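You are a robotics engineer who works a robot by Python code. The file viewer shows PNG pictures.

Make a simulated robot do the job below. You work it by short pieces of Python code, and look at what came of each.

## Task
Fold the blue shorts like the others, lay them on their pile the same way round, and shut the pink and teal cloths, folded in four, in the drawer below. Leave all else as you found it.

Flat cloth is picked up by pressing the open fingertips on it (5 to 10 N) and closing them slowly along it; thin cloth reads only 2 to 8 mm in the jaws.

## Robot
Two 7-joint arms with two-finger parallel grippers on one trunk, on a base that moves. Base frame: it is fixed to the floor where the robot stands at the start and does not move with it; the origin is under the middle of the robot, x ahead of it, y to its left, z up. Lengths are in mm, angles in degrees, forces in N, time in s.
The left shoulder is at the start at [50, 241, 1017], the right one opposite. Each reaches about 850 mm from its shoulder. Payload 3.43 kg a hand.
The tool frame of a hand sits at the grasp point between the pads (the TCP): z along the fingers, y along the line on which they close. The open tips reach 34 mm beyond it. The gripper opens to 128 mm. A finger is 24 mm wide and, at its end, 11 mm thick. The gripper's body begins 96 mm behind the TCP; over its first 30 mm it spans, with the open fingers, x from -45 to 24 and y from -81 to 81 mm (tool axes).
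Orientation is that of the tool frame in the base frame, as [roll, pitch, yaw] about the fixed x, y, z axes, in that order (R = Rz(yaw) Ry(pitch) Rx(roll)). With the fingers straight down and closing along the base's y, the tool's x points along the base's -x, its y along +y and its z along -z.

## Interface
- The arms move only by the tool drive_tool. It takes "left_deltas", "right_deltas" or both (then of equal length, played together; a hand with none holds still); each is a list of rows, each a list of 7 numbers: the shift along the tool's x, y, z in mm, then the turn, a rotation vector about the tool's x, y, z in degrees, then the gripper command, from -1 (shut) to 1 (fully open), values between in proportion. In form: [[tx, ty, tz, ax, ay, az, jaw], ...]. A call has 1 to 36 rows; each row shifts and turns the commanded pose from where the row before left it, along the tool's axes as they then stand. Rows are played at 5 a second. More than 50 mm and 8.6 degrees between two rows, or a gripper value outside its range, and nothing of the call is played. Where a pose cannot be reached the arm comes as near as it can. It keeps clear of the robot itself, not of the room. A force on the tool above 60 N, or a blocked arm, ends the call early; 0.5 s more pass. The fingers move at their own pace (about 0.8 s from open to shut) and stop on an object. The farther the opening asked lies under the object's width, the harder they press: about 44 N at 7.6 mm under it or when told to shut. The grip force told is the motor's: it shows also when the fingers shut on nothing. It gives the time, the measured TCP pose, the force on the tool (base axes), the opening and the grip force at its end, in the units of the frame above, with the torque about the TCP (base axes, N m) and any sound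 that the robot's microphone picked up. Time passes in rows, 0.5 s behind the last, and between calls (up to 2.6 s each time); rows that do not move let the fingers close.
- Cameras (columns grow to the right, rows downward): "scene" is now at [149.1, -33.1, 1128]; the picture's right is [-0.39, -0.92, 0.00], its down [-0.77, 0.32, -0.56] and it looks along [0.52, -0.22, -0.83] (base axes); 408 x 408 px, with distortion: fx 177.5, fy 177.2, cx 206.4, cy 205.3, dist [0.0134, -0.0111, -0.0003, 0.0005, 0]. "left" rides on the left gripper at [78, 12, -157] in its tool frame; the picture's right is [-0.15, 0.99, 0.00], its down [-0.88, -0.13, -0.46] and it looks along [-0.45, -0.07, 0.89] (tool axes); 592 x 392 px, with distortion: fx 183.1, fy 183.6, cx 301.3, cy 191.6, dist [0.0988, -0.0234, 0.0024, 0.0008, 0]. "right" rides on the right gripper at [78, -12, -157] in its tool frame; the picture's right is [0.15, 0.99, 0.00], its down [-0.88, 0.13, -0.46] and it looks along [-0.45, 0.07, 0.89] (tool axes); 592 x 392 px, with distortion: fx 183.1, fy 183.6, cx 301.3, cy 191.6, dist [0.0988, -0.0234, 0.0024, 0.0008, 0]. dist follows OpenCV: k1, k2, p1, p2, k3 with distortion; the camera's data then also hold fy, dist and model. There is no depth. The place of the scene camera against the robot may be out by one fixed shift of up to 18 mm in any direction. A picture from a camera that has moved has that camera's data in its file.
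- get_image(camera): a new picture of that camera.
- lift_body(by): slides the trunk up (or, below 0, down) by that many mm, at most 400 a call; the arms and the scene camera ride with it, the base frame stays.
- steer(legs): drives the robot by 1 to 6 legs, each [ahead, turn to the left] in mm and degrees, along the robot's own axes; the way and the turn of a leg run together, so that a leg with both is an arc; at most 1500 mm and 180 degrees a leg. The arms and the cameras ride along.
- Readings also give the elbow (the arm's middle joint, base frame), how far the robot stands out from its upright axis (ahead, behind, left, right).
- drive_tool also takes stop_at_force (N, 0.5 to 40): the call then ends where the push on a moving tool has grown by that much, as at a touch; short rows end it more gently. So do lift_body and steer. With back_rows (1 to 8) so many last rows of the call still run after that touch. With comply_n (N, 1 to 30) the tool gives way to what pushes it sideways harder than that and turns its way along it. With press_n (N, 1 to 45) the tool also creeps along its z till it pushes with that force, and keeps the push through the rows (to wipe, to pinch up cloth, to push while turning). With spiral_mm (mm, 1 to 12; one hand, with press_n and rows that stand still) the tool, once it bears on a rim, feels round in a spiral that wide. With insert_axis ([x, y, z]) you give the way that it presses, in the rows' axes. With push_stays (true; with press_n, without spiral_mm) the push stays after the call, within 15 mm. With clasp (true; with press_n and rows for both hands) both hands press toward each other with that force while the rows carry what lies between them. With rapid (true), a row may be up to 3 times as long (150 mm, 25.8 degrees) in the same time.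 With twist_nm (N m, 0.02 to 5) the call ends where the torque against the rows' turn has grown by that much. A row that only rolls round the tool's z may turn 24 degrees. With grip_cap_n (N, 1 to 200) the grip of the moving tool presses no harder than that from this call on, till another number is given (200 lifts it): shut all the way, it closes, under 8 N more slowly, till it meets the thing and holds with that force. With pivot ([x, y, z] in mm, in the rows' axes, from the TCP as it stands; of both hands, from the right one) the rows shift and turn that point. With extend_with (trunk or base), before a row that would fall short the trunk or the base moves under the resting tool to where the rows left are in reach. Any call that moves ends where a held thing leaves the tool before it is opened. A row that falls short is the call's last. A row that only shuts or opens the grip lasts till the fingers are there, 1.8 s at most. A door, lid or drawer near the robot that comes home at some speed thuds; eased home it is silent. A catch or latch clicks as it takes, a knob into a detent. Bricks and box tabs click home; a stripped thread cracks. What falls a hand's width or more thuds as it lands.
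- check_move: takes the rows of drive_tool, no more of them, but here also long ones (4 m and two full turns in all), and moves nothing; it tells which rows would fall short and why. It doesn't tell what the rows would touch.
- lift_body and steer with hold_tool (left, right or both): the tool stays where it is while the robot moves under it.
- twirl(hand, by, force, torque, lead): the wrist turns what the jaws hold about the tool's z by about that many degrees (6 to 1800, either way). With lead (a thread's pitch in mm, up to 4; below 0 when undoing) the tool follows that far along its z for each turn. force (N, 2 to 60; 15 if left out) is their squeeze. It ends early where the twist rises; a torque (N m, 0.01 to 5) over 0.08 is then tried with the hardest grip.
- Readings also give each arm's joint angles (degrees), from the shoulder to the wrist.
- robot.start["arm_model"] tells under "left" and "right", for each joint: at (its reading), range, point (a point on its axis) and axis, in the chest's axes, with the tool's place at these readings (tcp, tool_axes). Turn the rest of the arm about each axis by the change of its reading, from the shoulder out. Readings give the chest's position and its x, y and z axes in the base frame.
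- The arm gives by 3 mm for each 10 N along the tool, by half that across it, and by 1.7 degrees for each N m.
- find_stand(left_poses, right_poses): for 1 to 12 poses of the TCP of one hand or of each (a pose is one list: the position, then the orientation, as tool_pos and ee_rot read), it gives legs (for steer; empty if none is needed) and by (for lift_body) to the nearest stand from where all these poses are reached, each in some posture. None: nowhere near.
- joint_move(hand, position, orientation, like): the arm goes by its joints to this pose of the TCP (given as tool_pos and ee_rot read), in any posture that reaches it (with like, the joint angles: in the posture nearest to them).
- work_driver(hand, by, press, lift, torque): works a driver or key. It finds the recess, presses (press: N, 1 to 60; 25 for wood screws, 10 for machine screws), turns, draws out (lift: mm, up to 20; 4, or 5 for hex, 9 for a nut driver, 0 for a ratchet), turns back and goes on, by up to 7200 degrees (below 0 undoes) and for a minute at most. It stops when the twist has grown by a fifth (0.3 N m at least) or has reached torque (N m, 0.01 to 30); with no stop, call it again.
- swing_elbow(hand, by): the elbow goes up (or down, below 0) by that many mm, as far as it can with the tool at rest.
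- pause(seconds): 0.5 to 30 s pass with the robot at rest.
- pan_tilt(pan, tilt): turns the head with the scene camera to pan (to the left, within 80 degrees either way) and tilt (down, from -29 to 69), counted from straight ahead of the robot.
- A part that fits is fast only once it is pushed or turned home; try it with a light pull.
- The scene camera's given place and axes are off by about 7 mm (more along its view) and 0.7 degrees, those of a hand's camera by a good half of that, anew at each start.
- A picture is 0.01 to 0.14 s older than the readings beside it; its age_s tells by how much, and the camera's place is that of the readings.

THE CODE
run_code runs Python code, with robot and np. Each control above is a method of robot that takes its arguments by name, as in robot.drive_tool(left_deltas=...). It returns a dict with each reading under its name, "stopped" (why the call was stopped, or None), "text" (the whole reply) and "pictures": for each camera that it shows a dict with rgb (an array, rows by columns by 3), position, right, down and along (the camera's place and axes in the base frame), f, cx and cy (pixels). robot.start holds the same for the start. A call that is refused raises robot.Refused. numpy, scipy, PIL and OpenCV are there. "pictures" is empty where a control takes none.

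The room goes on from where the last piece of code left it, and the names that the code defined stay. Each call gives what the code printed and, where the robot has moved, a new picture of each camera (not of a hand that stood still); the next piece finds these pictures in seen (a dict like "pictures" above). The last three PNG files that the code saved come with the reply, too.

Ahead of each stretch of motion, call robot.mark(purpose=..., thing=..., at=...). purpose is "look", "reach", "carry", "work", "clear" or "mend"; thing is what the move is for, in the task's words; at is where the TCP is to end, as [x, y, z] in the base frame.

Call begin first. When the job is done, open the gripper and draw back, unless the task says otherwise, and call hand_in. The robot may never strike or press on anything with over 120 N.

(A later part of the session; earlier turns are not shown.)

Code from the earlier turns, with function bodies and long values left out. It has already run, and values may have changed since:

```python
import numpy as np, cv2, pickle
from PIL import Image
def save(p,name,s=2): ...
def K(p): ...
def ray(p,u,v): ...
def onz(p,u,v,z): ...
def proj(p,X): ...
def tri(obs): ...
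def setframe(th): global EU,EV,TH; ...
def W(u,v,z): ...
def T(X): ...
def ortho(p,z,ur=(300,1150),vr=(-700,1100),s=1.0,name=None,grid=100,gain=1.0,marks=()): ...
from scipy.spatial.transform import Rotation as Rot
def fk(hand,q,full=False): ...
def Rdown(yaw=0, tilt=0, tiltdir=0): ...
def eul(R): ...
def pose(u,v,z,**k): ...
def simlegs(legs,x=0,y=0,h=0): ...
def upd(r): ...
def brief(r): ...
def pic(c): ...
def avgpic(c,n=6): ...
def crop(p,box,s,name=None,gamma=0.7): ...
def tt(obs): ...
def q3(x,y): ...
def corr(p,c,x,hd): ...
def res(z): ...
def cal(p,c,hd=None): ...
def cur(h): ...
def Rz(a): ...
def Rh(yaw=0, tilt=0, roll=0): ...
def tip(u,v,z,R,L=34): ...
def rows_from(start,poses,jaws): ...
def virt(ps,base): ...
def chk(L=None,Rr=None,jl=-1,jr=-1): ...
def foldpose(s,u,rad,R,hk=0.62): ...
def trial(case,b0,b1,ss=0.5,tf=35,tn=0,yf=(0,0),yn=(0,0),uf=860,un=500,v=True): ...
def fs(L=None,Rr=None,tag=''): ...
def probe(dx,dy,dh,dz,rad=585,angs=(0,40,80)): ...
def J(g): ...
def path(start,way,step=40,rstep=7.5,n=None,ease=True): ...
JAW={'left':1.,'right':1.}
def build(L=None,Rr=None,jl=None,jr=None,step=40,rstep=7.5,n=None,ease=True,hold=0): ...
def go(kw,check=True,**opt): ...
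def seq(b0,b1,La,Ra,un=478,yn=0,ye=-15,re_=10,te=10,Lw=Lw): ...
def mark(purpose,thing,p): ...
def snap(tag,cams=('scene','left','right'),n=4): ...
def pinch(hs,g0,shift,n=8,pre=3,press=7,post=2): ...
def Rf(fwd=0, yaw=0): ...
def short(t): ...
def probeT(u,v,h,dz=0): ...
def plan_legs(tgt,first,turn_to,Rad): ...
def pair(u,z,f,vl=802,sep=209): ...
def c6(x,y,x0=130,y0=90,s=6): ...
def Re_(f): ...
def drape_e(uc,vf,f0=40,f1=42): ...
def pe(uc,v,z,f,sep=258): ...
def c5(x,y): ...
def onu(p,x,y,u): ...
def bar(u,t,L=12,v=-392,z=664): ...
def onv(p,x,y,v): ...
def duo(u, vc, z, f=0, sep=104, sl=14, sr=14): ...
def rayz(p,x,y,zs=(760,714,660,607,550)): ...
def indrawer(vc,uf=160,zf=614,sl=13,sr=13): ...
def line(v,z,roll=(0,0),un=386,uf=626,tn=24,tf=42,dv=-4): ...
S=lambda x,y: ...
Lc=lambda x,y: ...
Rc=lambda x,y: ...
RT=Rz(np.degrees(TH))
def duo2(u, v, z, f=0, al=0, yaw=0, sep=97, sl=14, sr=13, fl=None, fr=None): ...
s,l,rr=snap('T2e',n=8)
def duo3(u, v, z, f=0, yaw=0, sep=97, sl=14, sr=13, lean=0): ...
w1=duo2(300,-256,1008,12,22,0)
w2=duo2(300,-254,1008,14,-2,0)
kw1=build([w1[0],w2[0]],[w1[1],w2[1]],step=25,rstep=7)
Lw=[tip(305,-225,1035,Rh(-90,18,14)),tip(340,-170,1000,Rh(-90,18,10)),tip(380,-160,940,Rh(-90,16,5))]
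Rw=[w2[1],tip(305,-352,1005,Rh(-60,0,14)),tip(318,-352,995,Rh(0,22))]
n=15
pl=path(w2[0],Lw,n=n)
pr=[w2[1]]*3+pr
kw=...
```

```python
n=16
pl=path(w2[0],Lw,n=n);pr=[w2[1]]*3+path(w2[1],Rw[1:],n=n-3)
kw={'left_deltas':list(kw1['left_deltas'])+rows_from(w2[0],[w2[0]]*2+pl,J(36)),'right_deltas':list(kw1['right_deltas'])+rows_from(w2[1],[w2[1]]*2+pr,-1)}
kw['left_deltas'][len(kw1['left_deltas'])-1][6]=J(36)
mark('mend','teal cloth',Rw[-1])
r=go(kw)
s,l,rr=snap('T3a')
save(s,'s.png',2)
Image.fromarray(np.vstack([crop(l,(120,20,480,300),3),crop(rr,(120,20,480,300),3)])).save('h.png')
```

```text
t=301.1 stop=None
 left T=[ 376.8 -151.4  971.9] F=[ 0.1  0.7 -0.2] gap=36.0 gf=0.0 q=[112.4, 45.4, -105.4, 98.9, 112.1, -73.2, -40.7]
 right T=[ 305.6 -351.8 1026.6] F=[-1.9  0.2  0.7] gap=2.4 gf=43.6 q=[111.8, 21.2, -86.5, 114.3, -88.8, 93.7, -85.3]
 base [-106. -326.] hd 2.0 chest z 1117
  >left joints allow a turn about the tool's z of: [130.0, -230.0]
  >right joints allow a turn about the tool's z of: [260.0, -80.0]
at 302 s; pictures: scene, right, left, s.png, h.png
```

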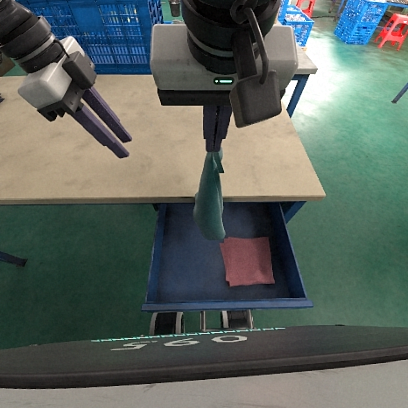

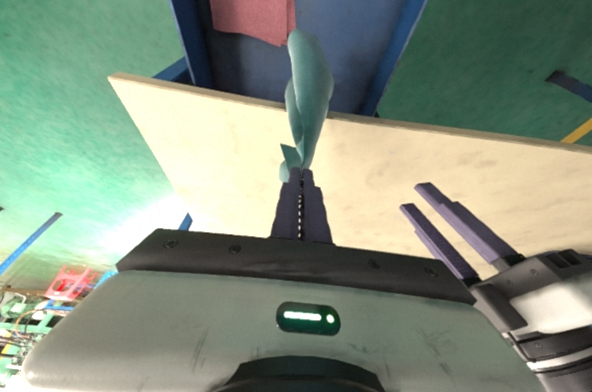

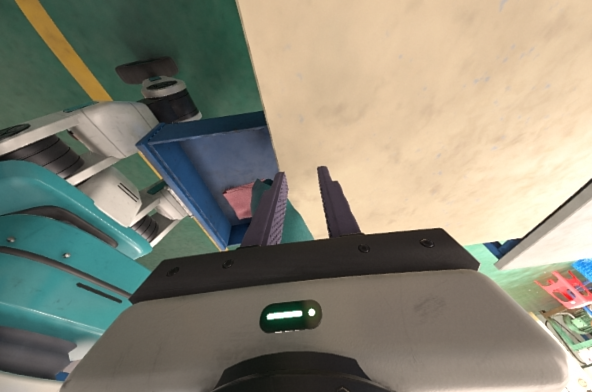

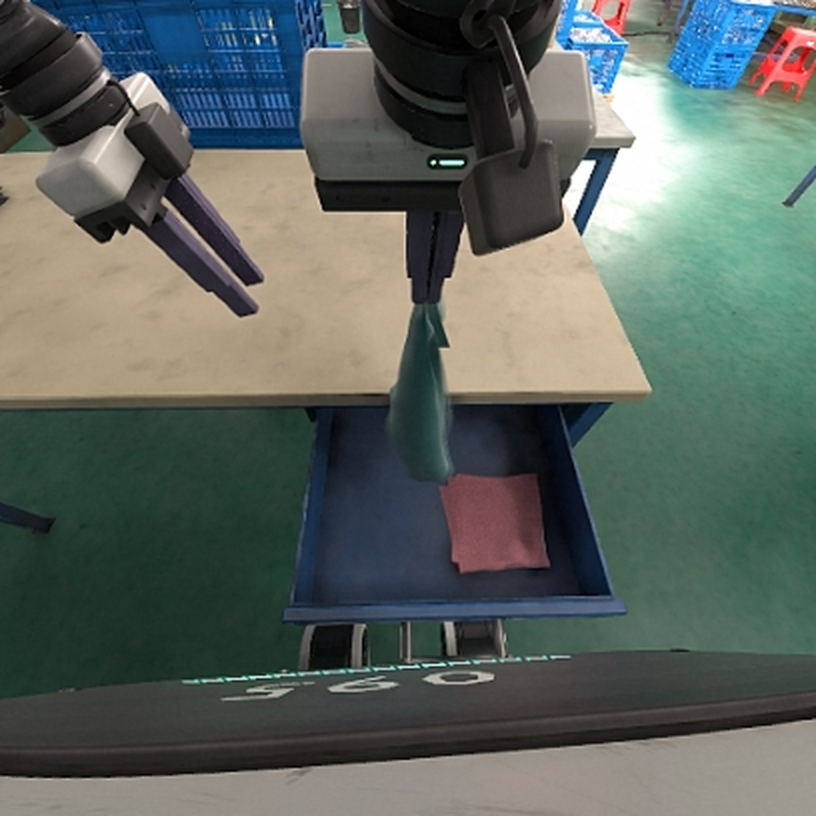

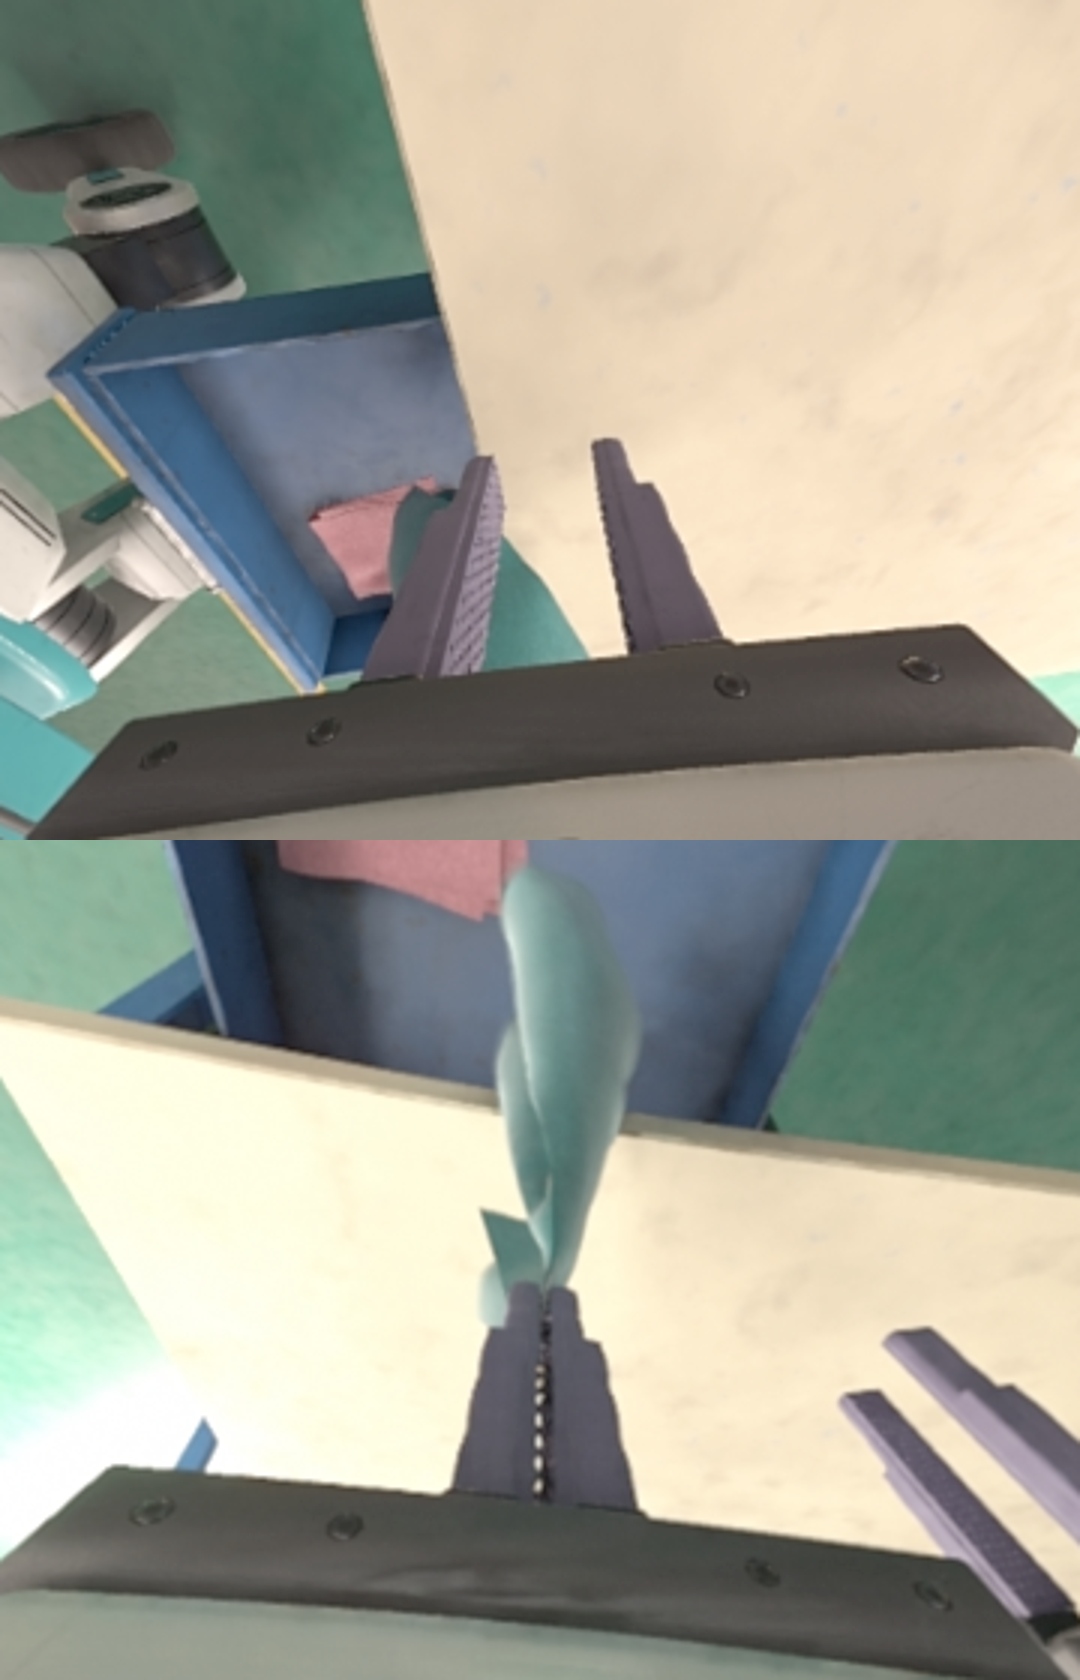

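```python
s,l,rr=snap('T3b',n=8)
crop(s,(175,140,245,250),10,'a.png',0.5);crop(l,(215,160,345,250),8,'b.png',0.8);crop(rr,(260,15,355,200),6,'c.png',1.0)
for nm,p in(('s',s),('l',l),('r',rr)): print(nm,T(p['position']).round(0))
```

```text
s [  55. -331. 1207.]
l [ 375.  -33. 1103.]
r [ 175. -364. 1143.]
at 305 s; pictures: a.png, b.png, c.png
```

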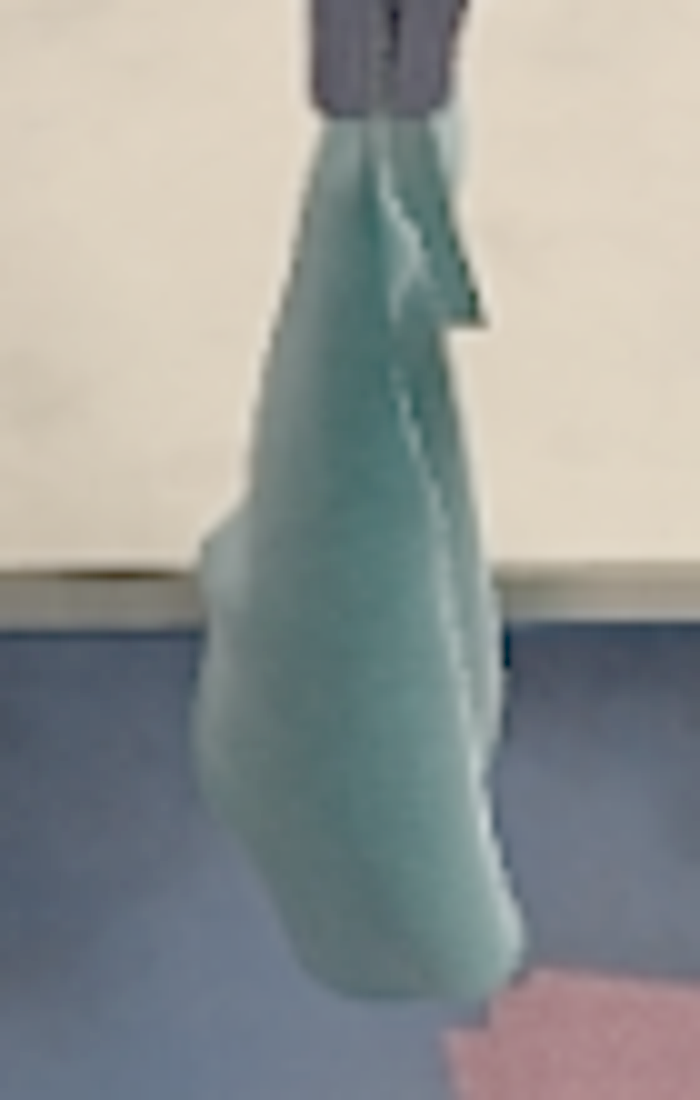

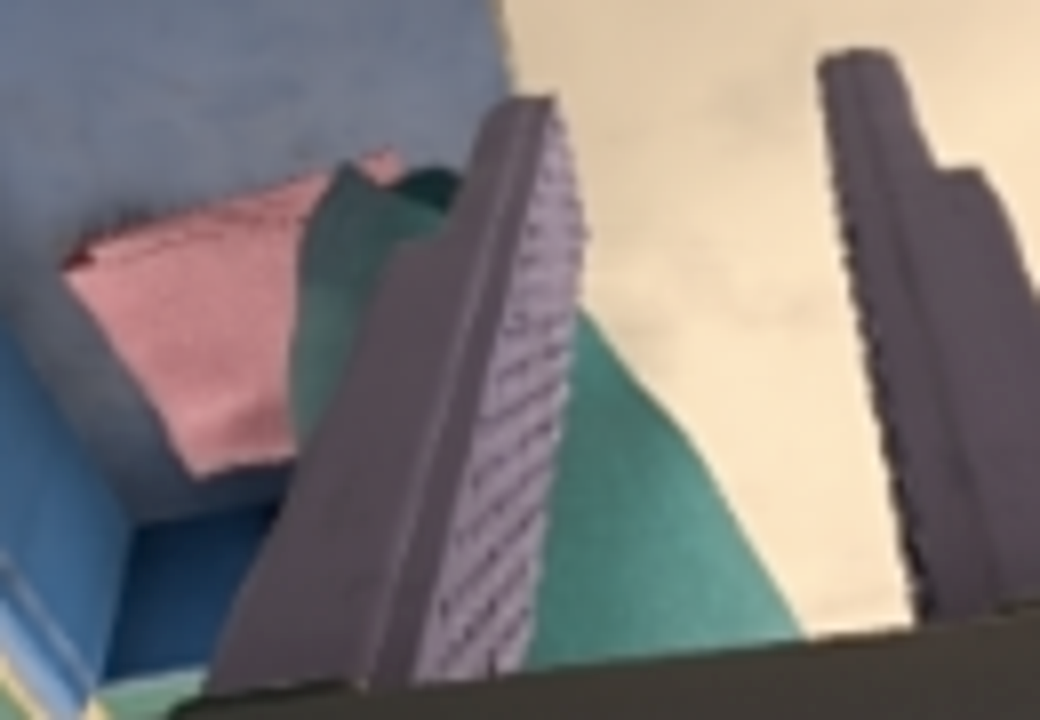

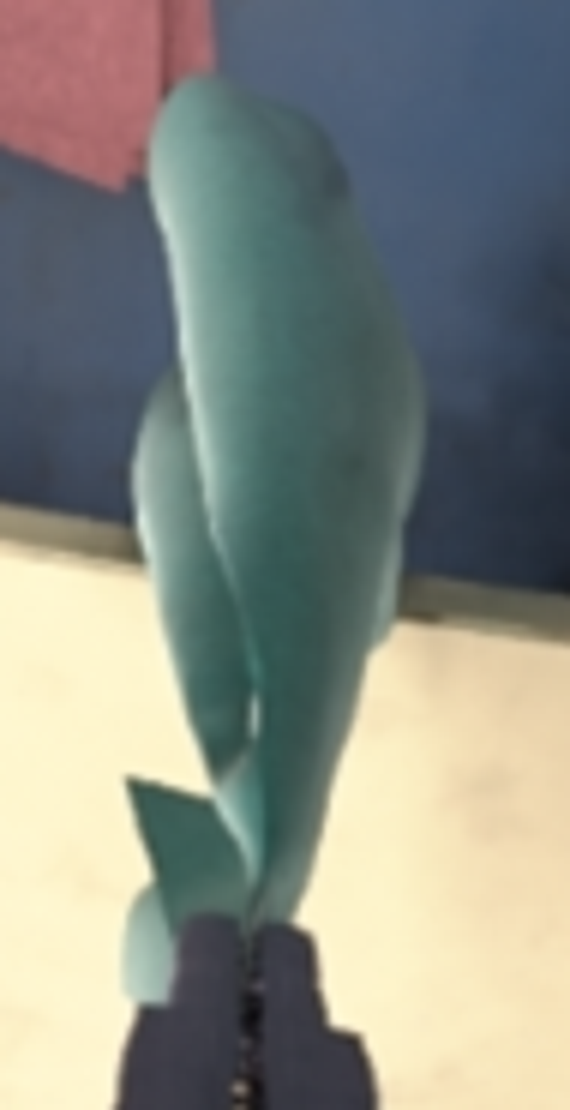

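```python
Rw=[tip(400,-352,935,Rh(0,26)),tip(500,-352,865,Rh(0,32)),tip(610,-352,828,Rh(0,39)),tip(690,-352,818,Rh(0,45))]
mark('mend','teal cloth',Rw[-1])
r=go(build(None,Rw,step=24))
s,l,rr=snap('T3c')
a=ortho(s,797,(300,750),(-520,-160),2,None,50)
b=ortho(l,797,(300,750),(-520,-160),2,None,50)
c=ortho(rr,797,(300,750),(-520,-160),2,None,50)
Image.fromarray(np.hstack([a,b,c])).save('o.png')
save(s,'s.png',2)
```

```text
t=309.8 stop=None
 left T=[ 376.7 -151.5  972.3] F=[-0.   0.6 -0.7] gap=36.0 gf=0.0 q=[112.4, 45.4, -105.4, 99.0, 112.0, -73.1, -40.7]
 right T=[ 665.8 -351.7  842.6] F=[-4.  -1.6  0.5] gap=2.4 gf=44.1 q=[82.8, -4.5, -104.1, 31.5, -120.1, 45.3, -122.5]
 base [-106. -326.] hd 2.0 chest z 1118
  >right joints allow a turn about the tool's z of: [310.0, -50.0]
at 310 s; pictures: scene, right, s.png
```

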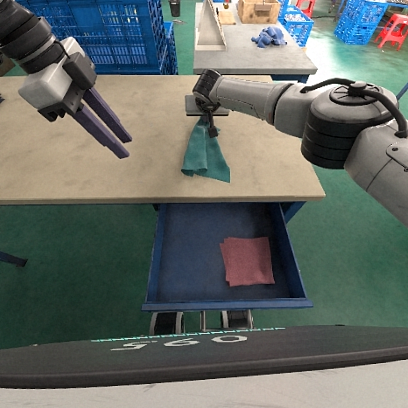

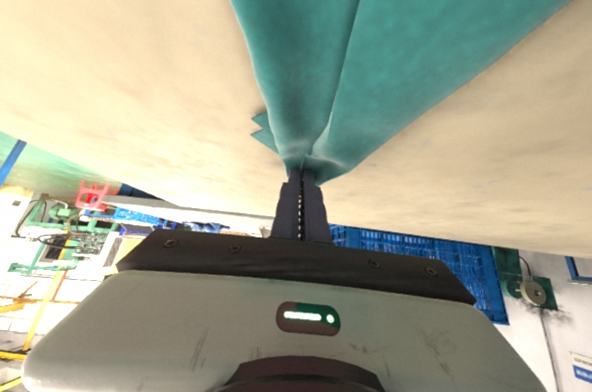

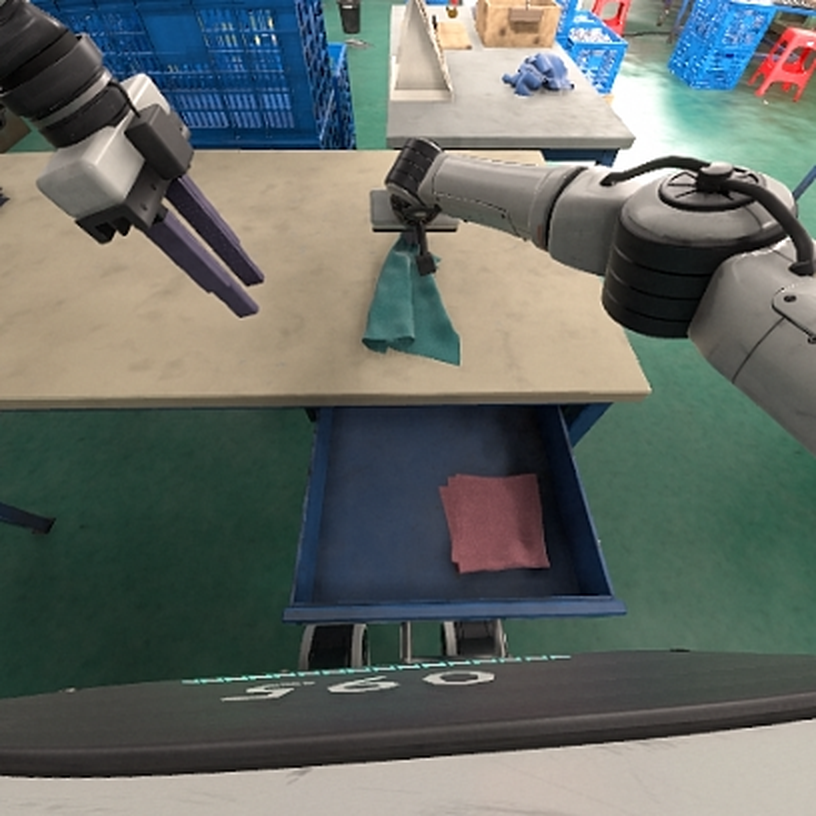

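```python
s,l,rr=snap('T3d',n=12)
crop(s,(170,110,245,190),12,'a.png',0.6);crop(l,(230,150,380,250),7,'b.png',0.8)
ortho(s,797,(340,720),(-460,-220),3,'c.png',20,gain=1.3);
```

```text
at 310 s; pictures: a.png, b.png, c.png
```

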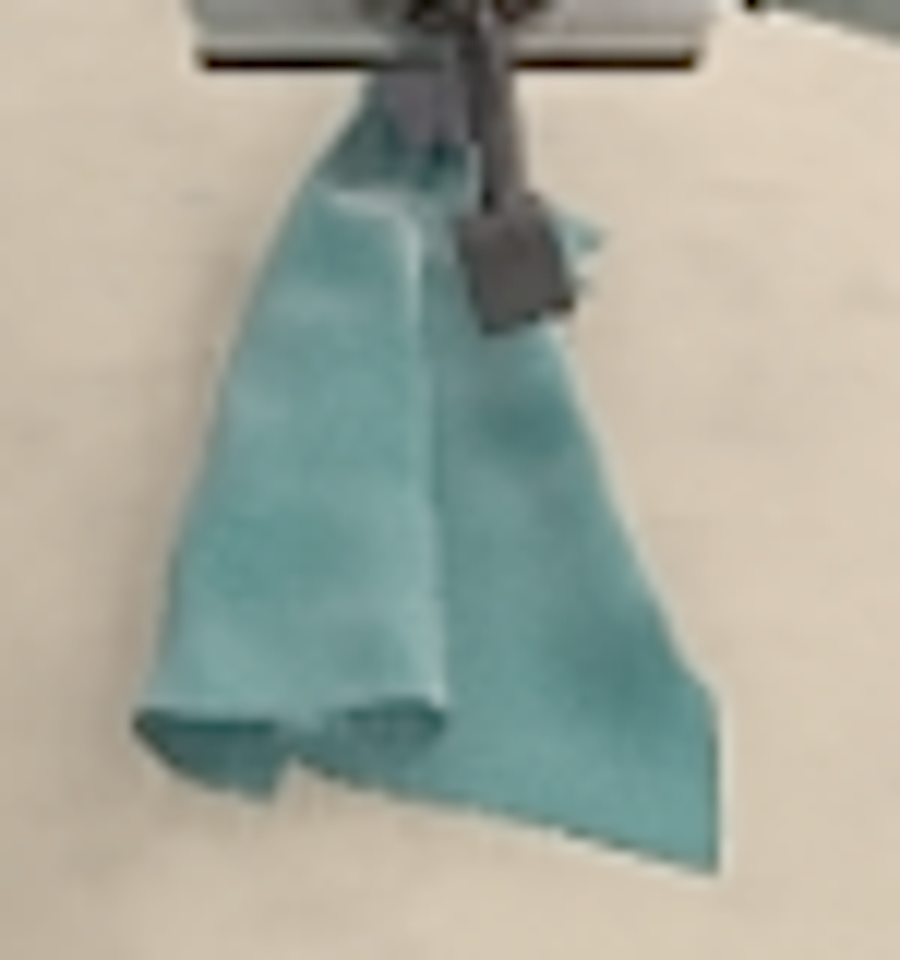

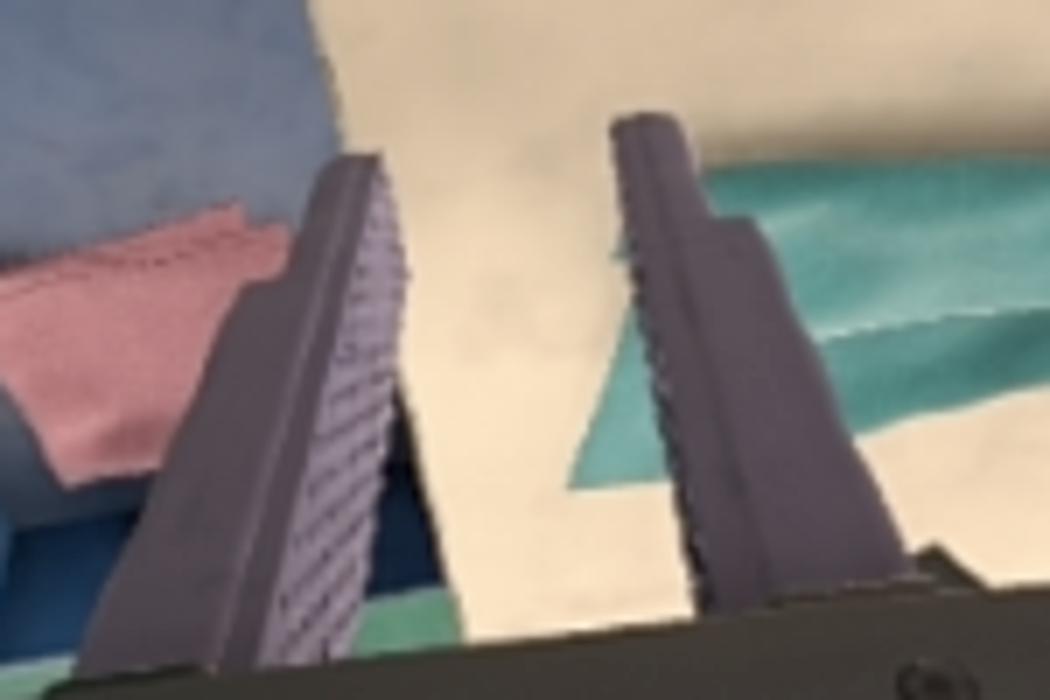

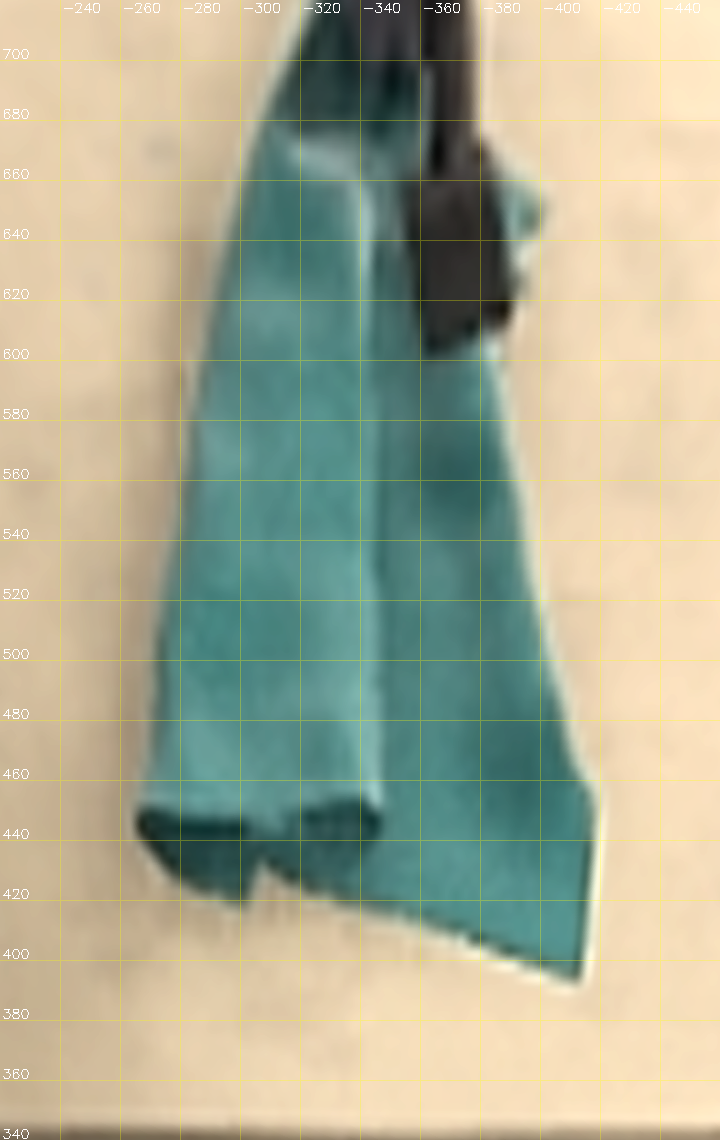

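```python
JAW['right']=J(32)
Rw=[tip(668,-354,862,Rh(-8,38)),tip(540,-385,895,Rh(-55,16)),tip(425,-404,868,Rh(-100,0,0)),tip(412,-407,845,Rh(-108,0,0))]
mark('mend','teal cloth',Rw[-1])
kw=build(None,Rw,step=36,rstep=8)
kw['right_deltas']=[[0]*6+[J(32)]]*3+list(kw['right_deltas'])
a=np.array(kw['right_deltas']);print(len(a),np.linalg.norm(a[:,3:6],axis=1).max())
r=go(kw)
s,l,rr=snap('T3e')
a=ortho(s,794,(330,560),(-480,-240),3,None,20)
c=ortho(rr,794,(330,560),(-480,-240),3,None,20)
Image.fromarray(np.hstack([a,c])).save('o3.png')
```

```text
22 7.325468055042992
t=319.4 stop=None
 left T=[ 376.8 -151.1  972.1] F=[ 0.7 -0.2 -0.7] gap=36.0 gf=0.1 q=[112.4, 45.5, -105.4, 99.1, 112.0, -73.1, -40.7]
 right T=[ 411.7 -408.2  878.6] F=[-1.5  0.9  2. ] gap=32.3 gf=0.1 q=[86.1, 22.9, -84.9, 82.3, -94.1, 92.9, -11.3]
 base [-106. -326.] hd 2.0 chest z 1118
  >right joints allow a turn about the tool's z of: [180.0, -160.0]
at 319 s; pictures: scene, right, o3.png
```

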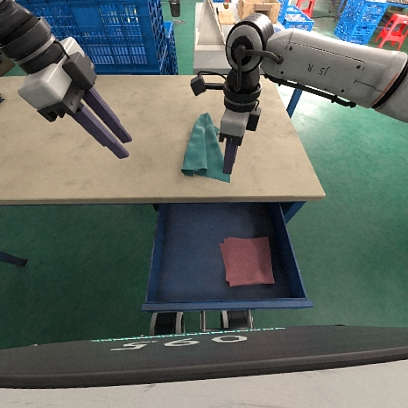

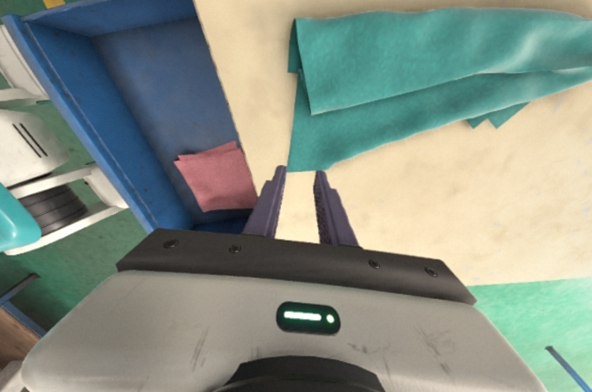

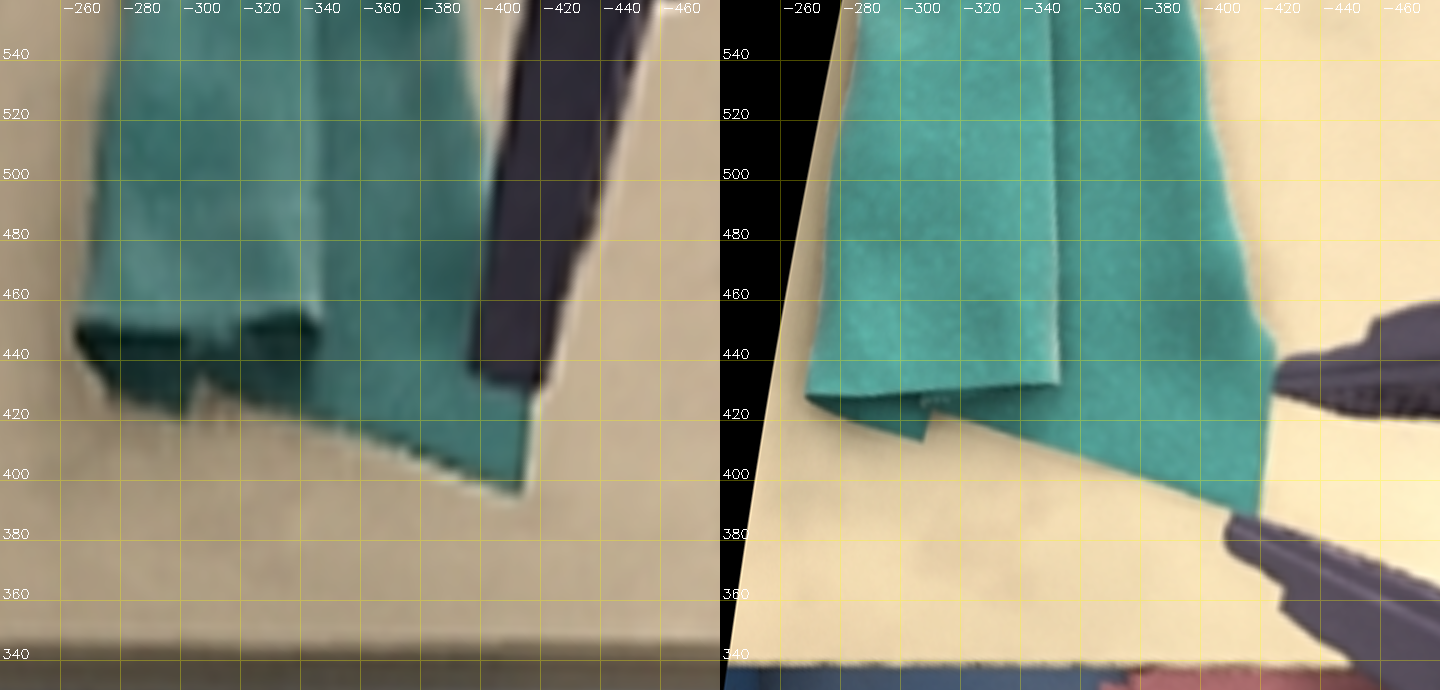

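```python
p=tip(419,-405,805,Rh(-107.5))
mark('mend','teal cloth',p)
r=go(build(None,[p],jr=J(36),step=22))
r=pinch(['right'],{'right':36},{'right':0},pre=2,n=7,press=7,post=4)
s,l,rr=snap('T3f',('scene','left','right'))
crop(rr,(200,40,420,250),4,'h.png');
```

```text
t=320.7 stop=None
 left T=[ 376.8 -151.1  972.1] F=[ 0.6 -0.3 -0.7] gap=36.0 gf=0.1 q=[112.4, 45.5, -105.4, 99.1, 112.0, -73.1, -40.7]
 right T=[ 419.5 -404.8  838.7] F=[-3.9  1.9  3.4] gap=35.4 gf=0.1 q=[82.7, 21.3, -86.8, 78.9, -96.8, 89.1, -13.0]
 base [-106. -326.] hd 2.0 chest z 1118
  >right joints allow a turn about the tool's z of: [190.0, -150.0]
t=325.9 stop=None
 left T=[ 376.3 -151.   972.4] F=[ 0.7 -0.4 -0.6] gap=36.0 gf=0.1 q=[112.4, 45.5, -105.4, 99.1, 112.0, -73.1, -40.7]
 right T=[ 419.6 -404.4  835.8] F=[-4.   1.8  8.2] gap=0.0 gf=34.2 q=[82.4, 21.0, -87.0, 78.4, -96.9, 89.0, -13.2]
 base [-106. -326.] hd 2.0 chest z 1118
  >right joints allow a turn about the tool's z of: [190.0, -150.0]
at 326 s; pictures: scene, right, h.png
```

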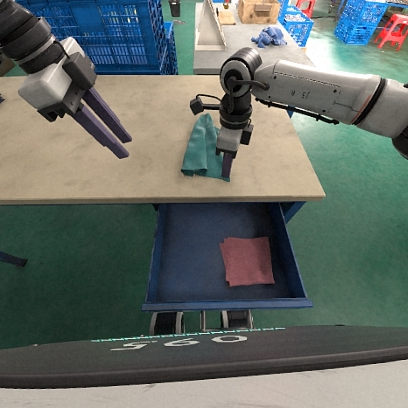

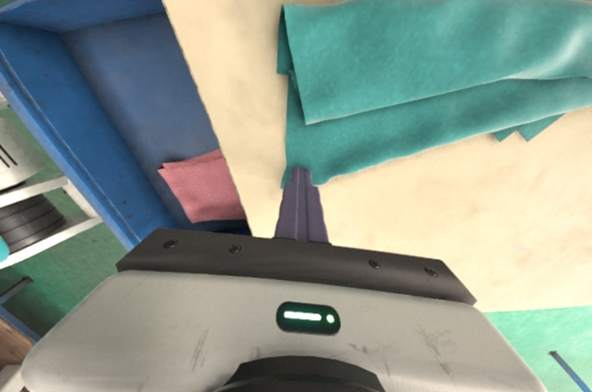

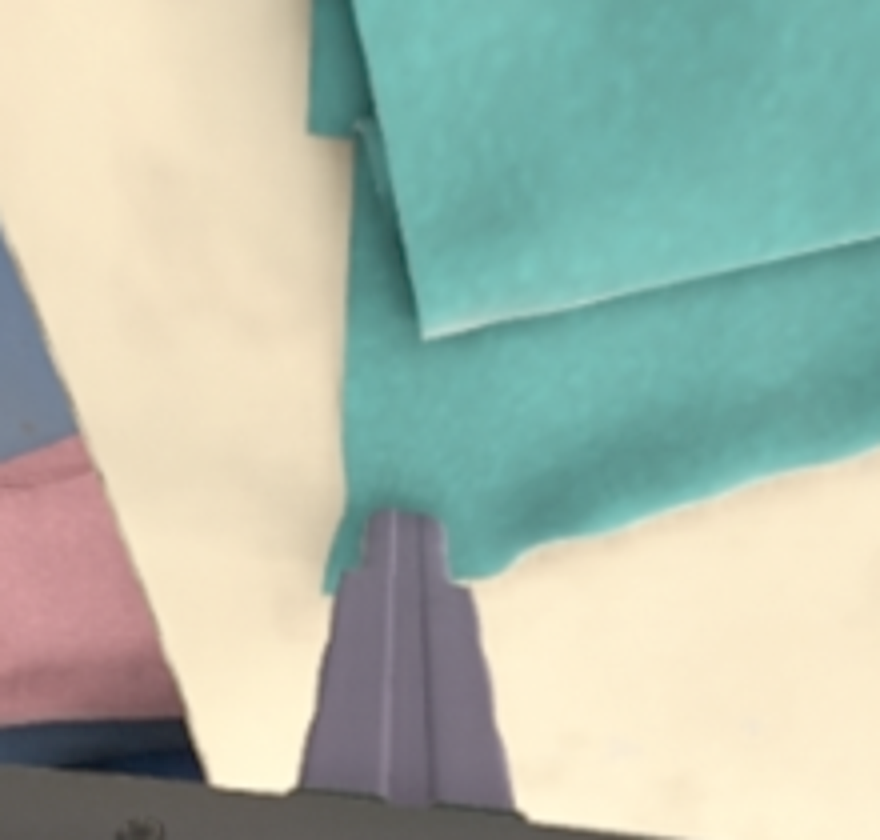

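```python
p=tip(426,-400,808,Rh(-107.5,-13))
mark('mend','teal cloth',p)
JAW['right']=J(40)
kw=build(None,[tip(422,-402,816,Rh(-107.5,-6)),p],step=8,rstep=3,hold=1)
r=go(kw)
bias=-float(np.dot(r['right_contact_force'],cur('right')[1][:,2]));print('bias',bias)
r=pinch(['right'],{'right':40},{'right':0},pre=4,n=9,press=float(np.clip(9+bias,8,13)),post=4)
s,l,rr=snap('T3g',('scene','left','right'))
crop(rr,(200,40,420,250),4,'h.png');
```

```text
t=327.8 stop=None
 left T=[ 376.8 -151.   972.1] F=[ 0.3 -0.6 -0.5] gap=36.0 gf=0.1 q=[112.4, 45.5, -105.4, 99.1, 112.0, -73.1, -40.7]
 right T=[ 424.  -407.5  838.5] F=[-0.6 -0.7  1.3] gap=40.0 gf=0.2 q=[78.6, 30.4, -82.3, 86.3, -96.2, 78.9, -16.0]
 base [-106. -326.] hd 2.0 chest z 1118
  >right joints allow a turn about the tool's z of: [190.0, -150.0]
bias 1.4516913837379808
t=333.4 stop=None
 left T=[ 376.  -151.   972.6] F=[ 0.4 -0.6 -0.5] gap=36.0 gf=0.1 q=[112.4, 45.5, -105.4, 99.1, 112.0, -73.1, -40.7]
 right T=[ 424.2 -405.4  837.3] F=[-3.1  0.4 10.9] gap=2.4 gf=44.1 q=[78.3, 30.4, -82.3, 86.4, -96.6, 78.3, -15.9]
 base [-106. -326.] hd 2.0 chest z 1118
  >right joints allow a turn about the tool's z of: [190.0, -150.0]
at 333 s; pictures: scene, right, h.png
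```

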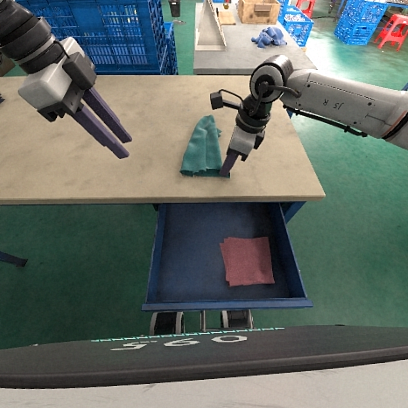

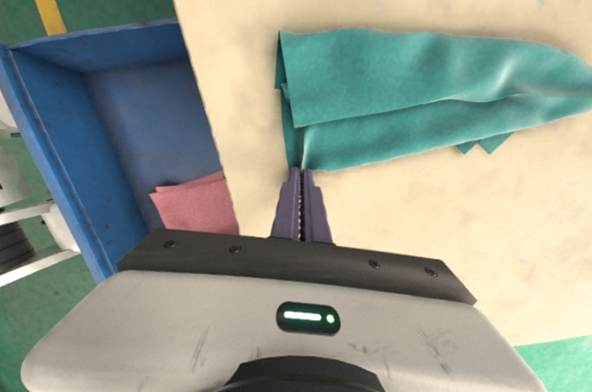

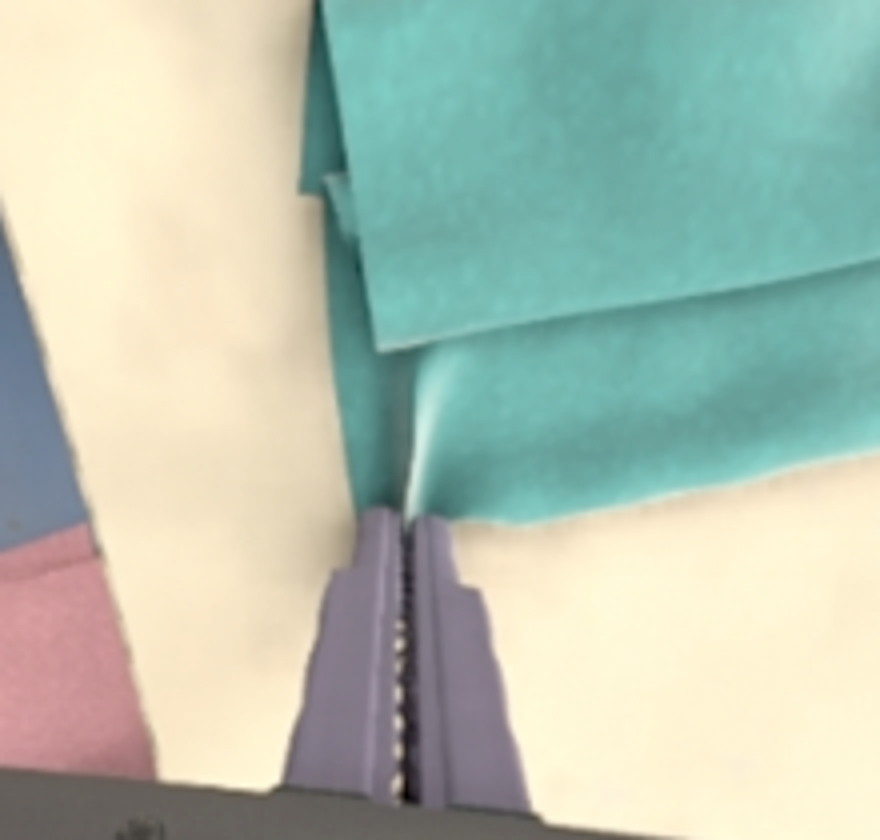

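```python
Rw=[tip(421,-425,872,Rh(-104,-14)),tip(414,-505,925,Rh(-98,-16)),tip(408,-595,880,Rh(-92,-16)),tip(405,-638,828,Rh(-90,-14))]
Lw=[tip(400,-230,925,Rh(-90,15,3)),tip(425,-335,872,Rh(-90,14))]
mark('mend','teal cloth',Rw[-1])
r=go(build(Lw,Rw,jl=J(40),step=24))
s,l,rr=snap('T3h')
a=ortho(s,795,(330,720),(-690,-260),1.8,None,50)
b=ortho(l,795,(330,720),(-690,-260),1.8,None,50)
c=ortho(rr,795,(330,720),(-690,-260),1.8,None,50)
Image.fromarray(np.hstack([a,b,c])).save('o4.png')
save(s,'s.png',2)
```

```text
t=337.4 stop=None
 left T=[ 424.3 -327.2  904.7] F=[-1.7  1.1 -0.7] gap=38.9 gf=0.1 q=[100.9, 10.9, -105.0, 70.4, 113.1, -70.3, -36.9]
 right T=[ 404.9 -647.4  856.2] F=[-2.2  0.7  0.2] gap=2.4 gf=44.4 q=[75.0, 59.8, -74.7, 85.6, -85.1, 85.7, -63.5]
 base [-106. -326.] hd 2.0 chest z 1119
  >left joints allow a turn about the tool's z of: [130.0, -230.0]
  >right joints allow a turn about the tool's z of: [230.0, -100.0]
at 337 s; pictures: scene, right, left, s.png
```

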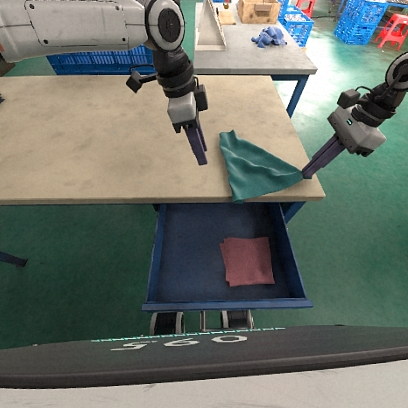

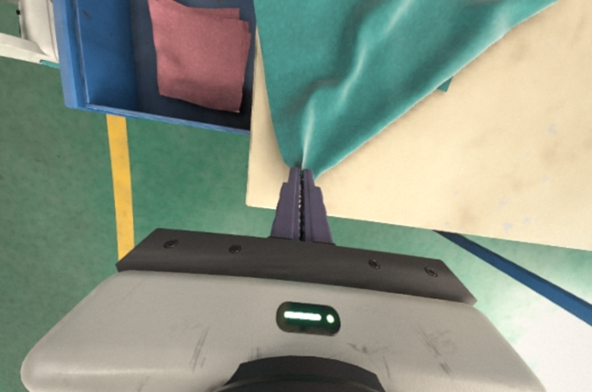

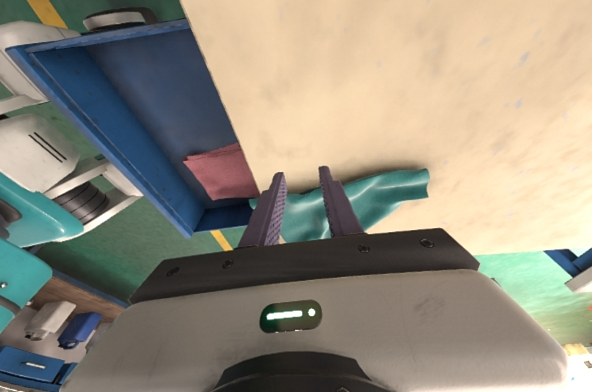

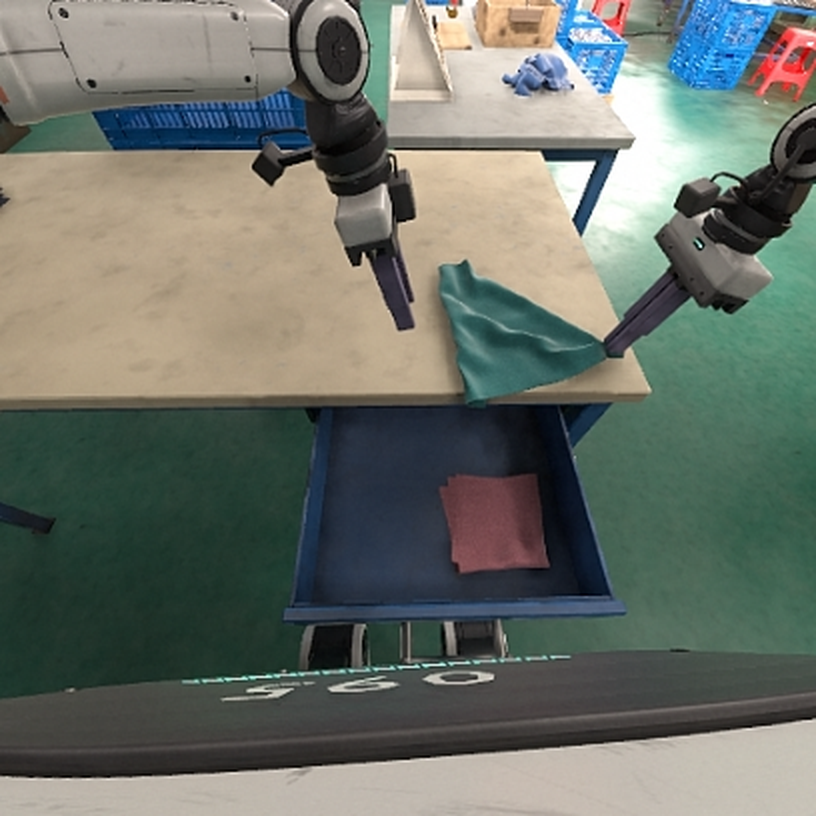

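```python
s,l,rr=snap('T3i',n=12)
crop(s,(210,120,320,215),10,'a.png',0.55);crop(l,(235,155,440,250),6,'b.png',0.8)
a=ortho(s,795,(290,680),(-690,-330),2.2,None,50,gain=1.3)
b=ortho(l,795,(290,680),(-690,-330),2.2,None,50)
c=ortho(rr,795,(290,680),(-690,-330),2.2,None,50)
Image.fromarray(np.hstack([a,b,c])).save('c.png')
```

```text
at 337 s; pictures: a.png, b.png
```

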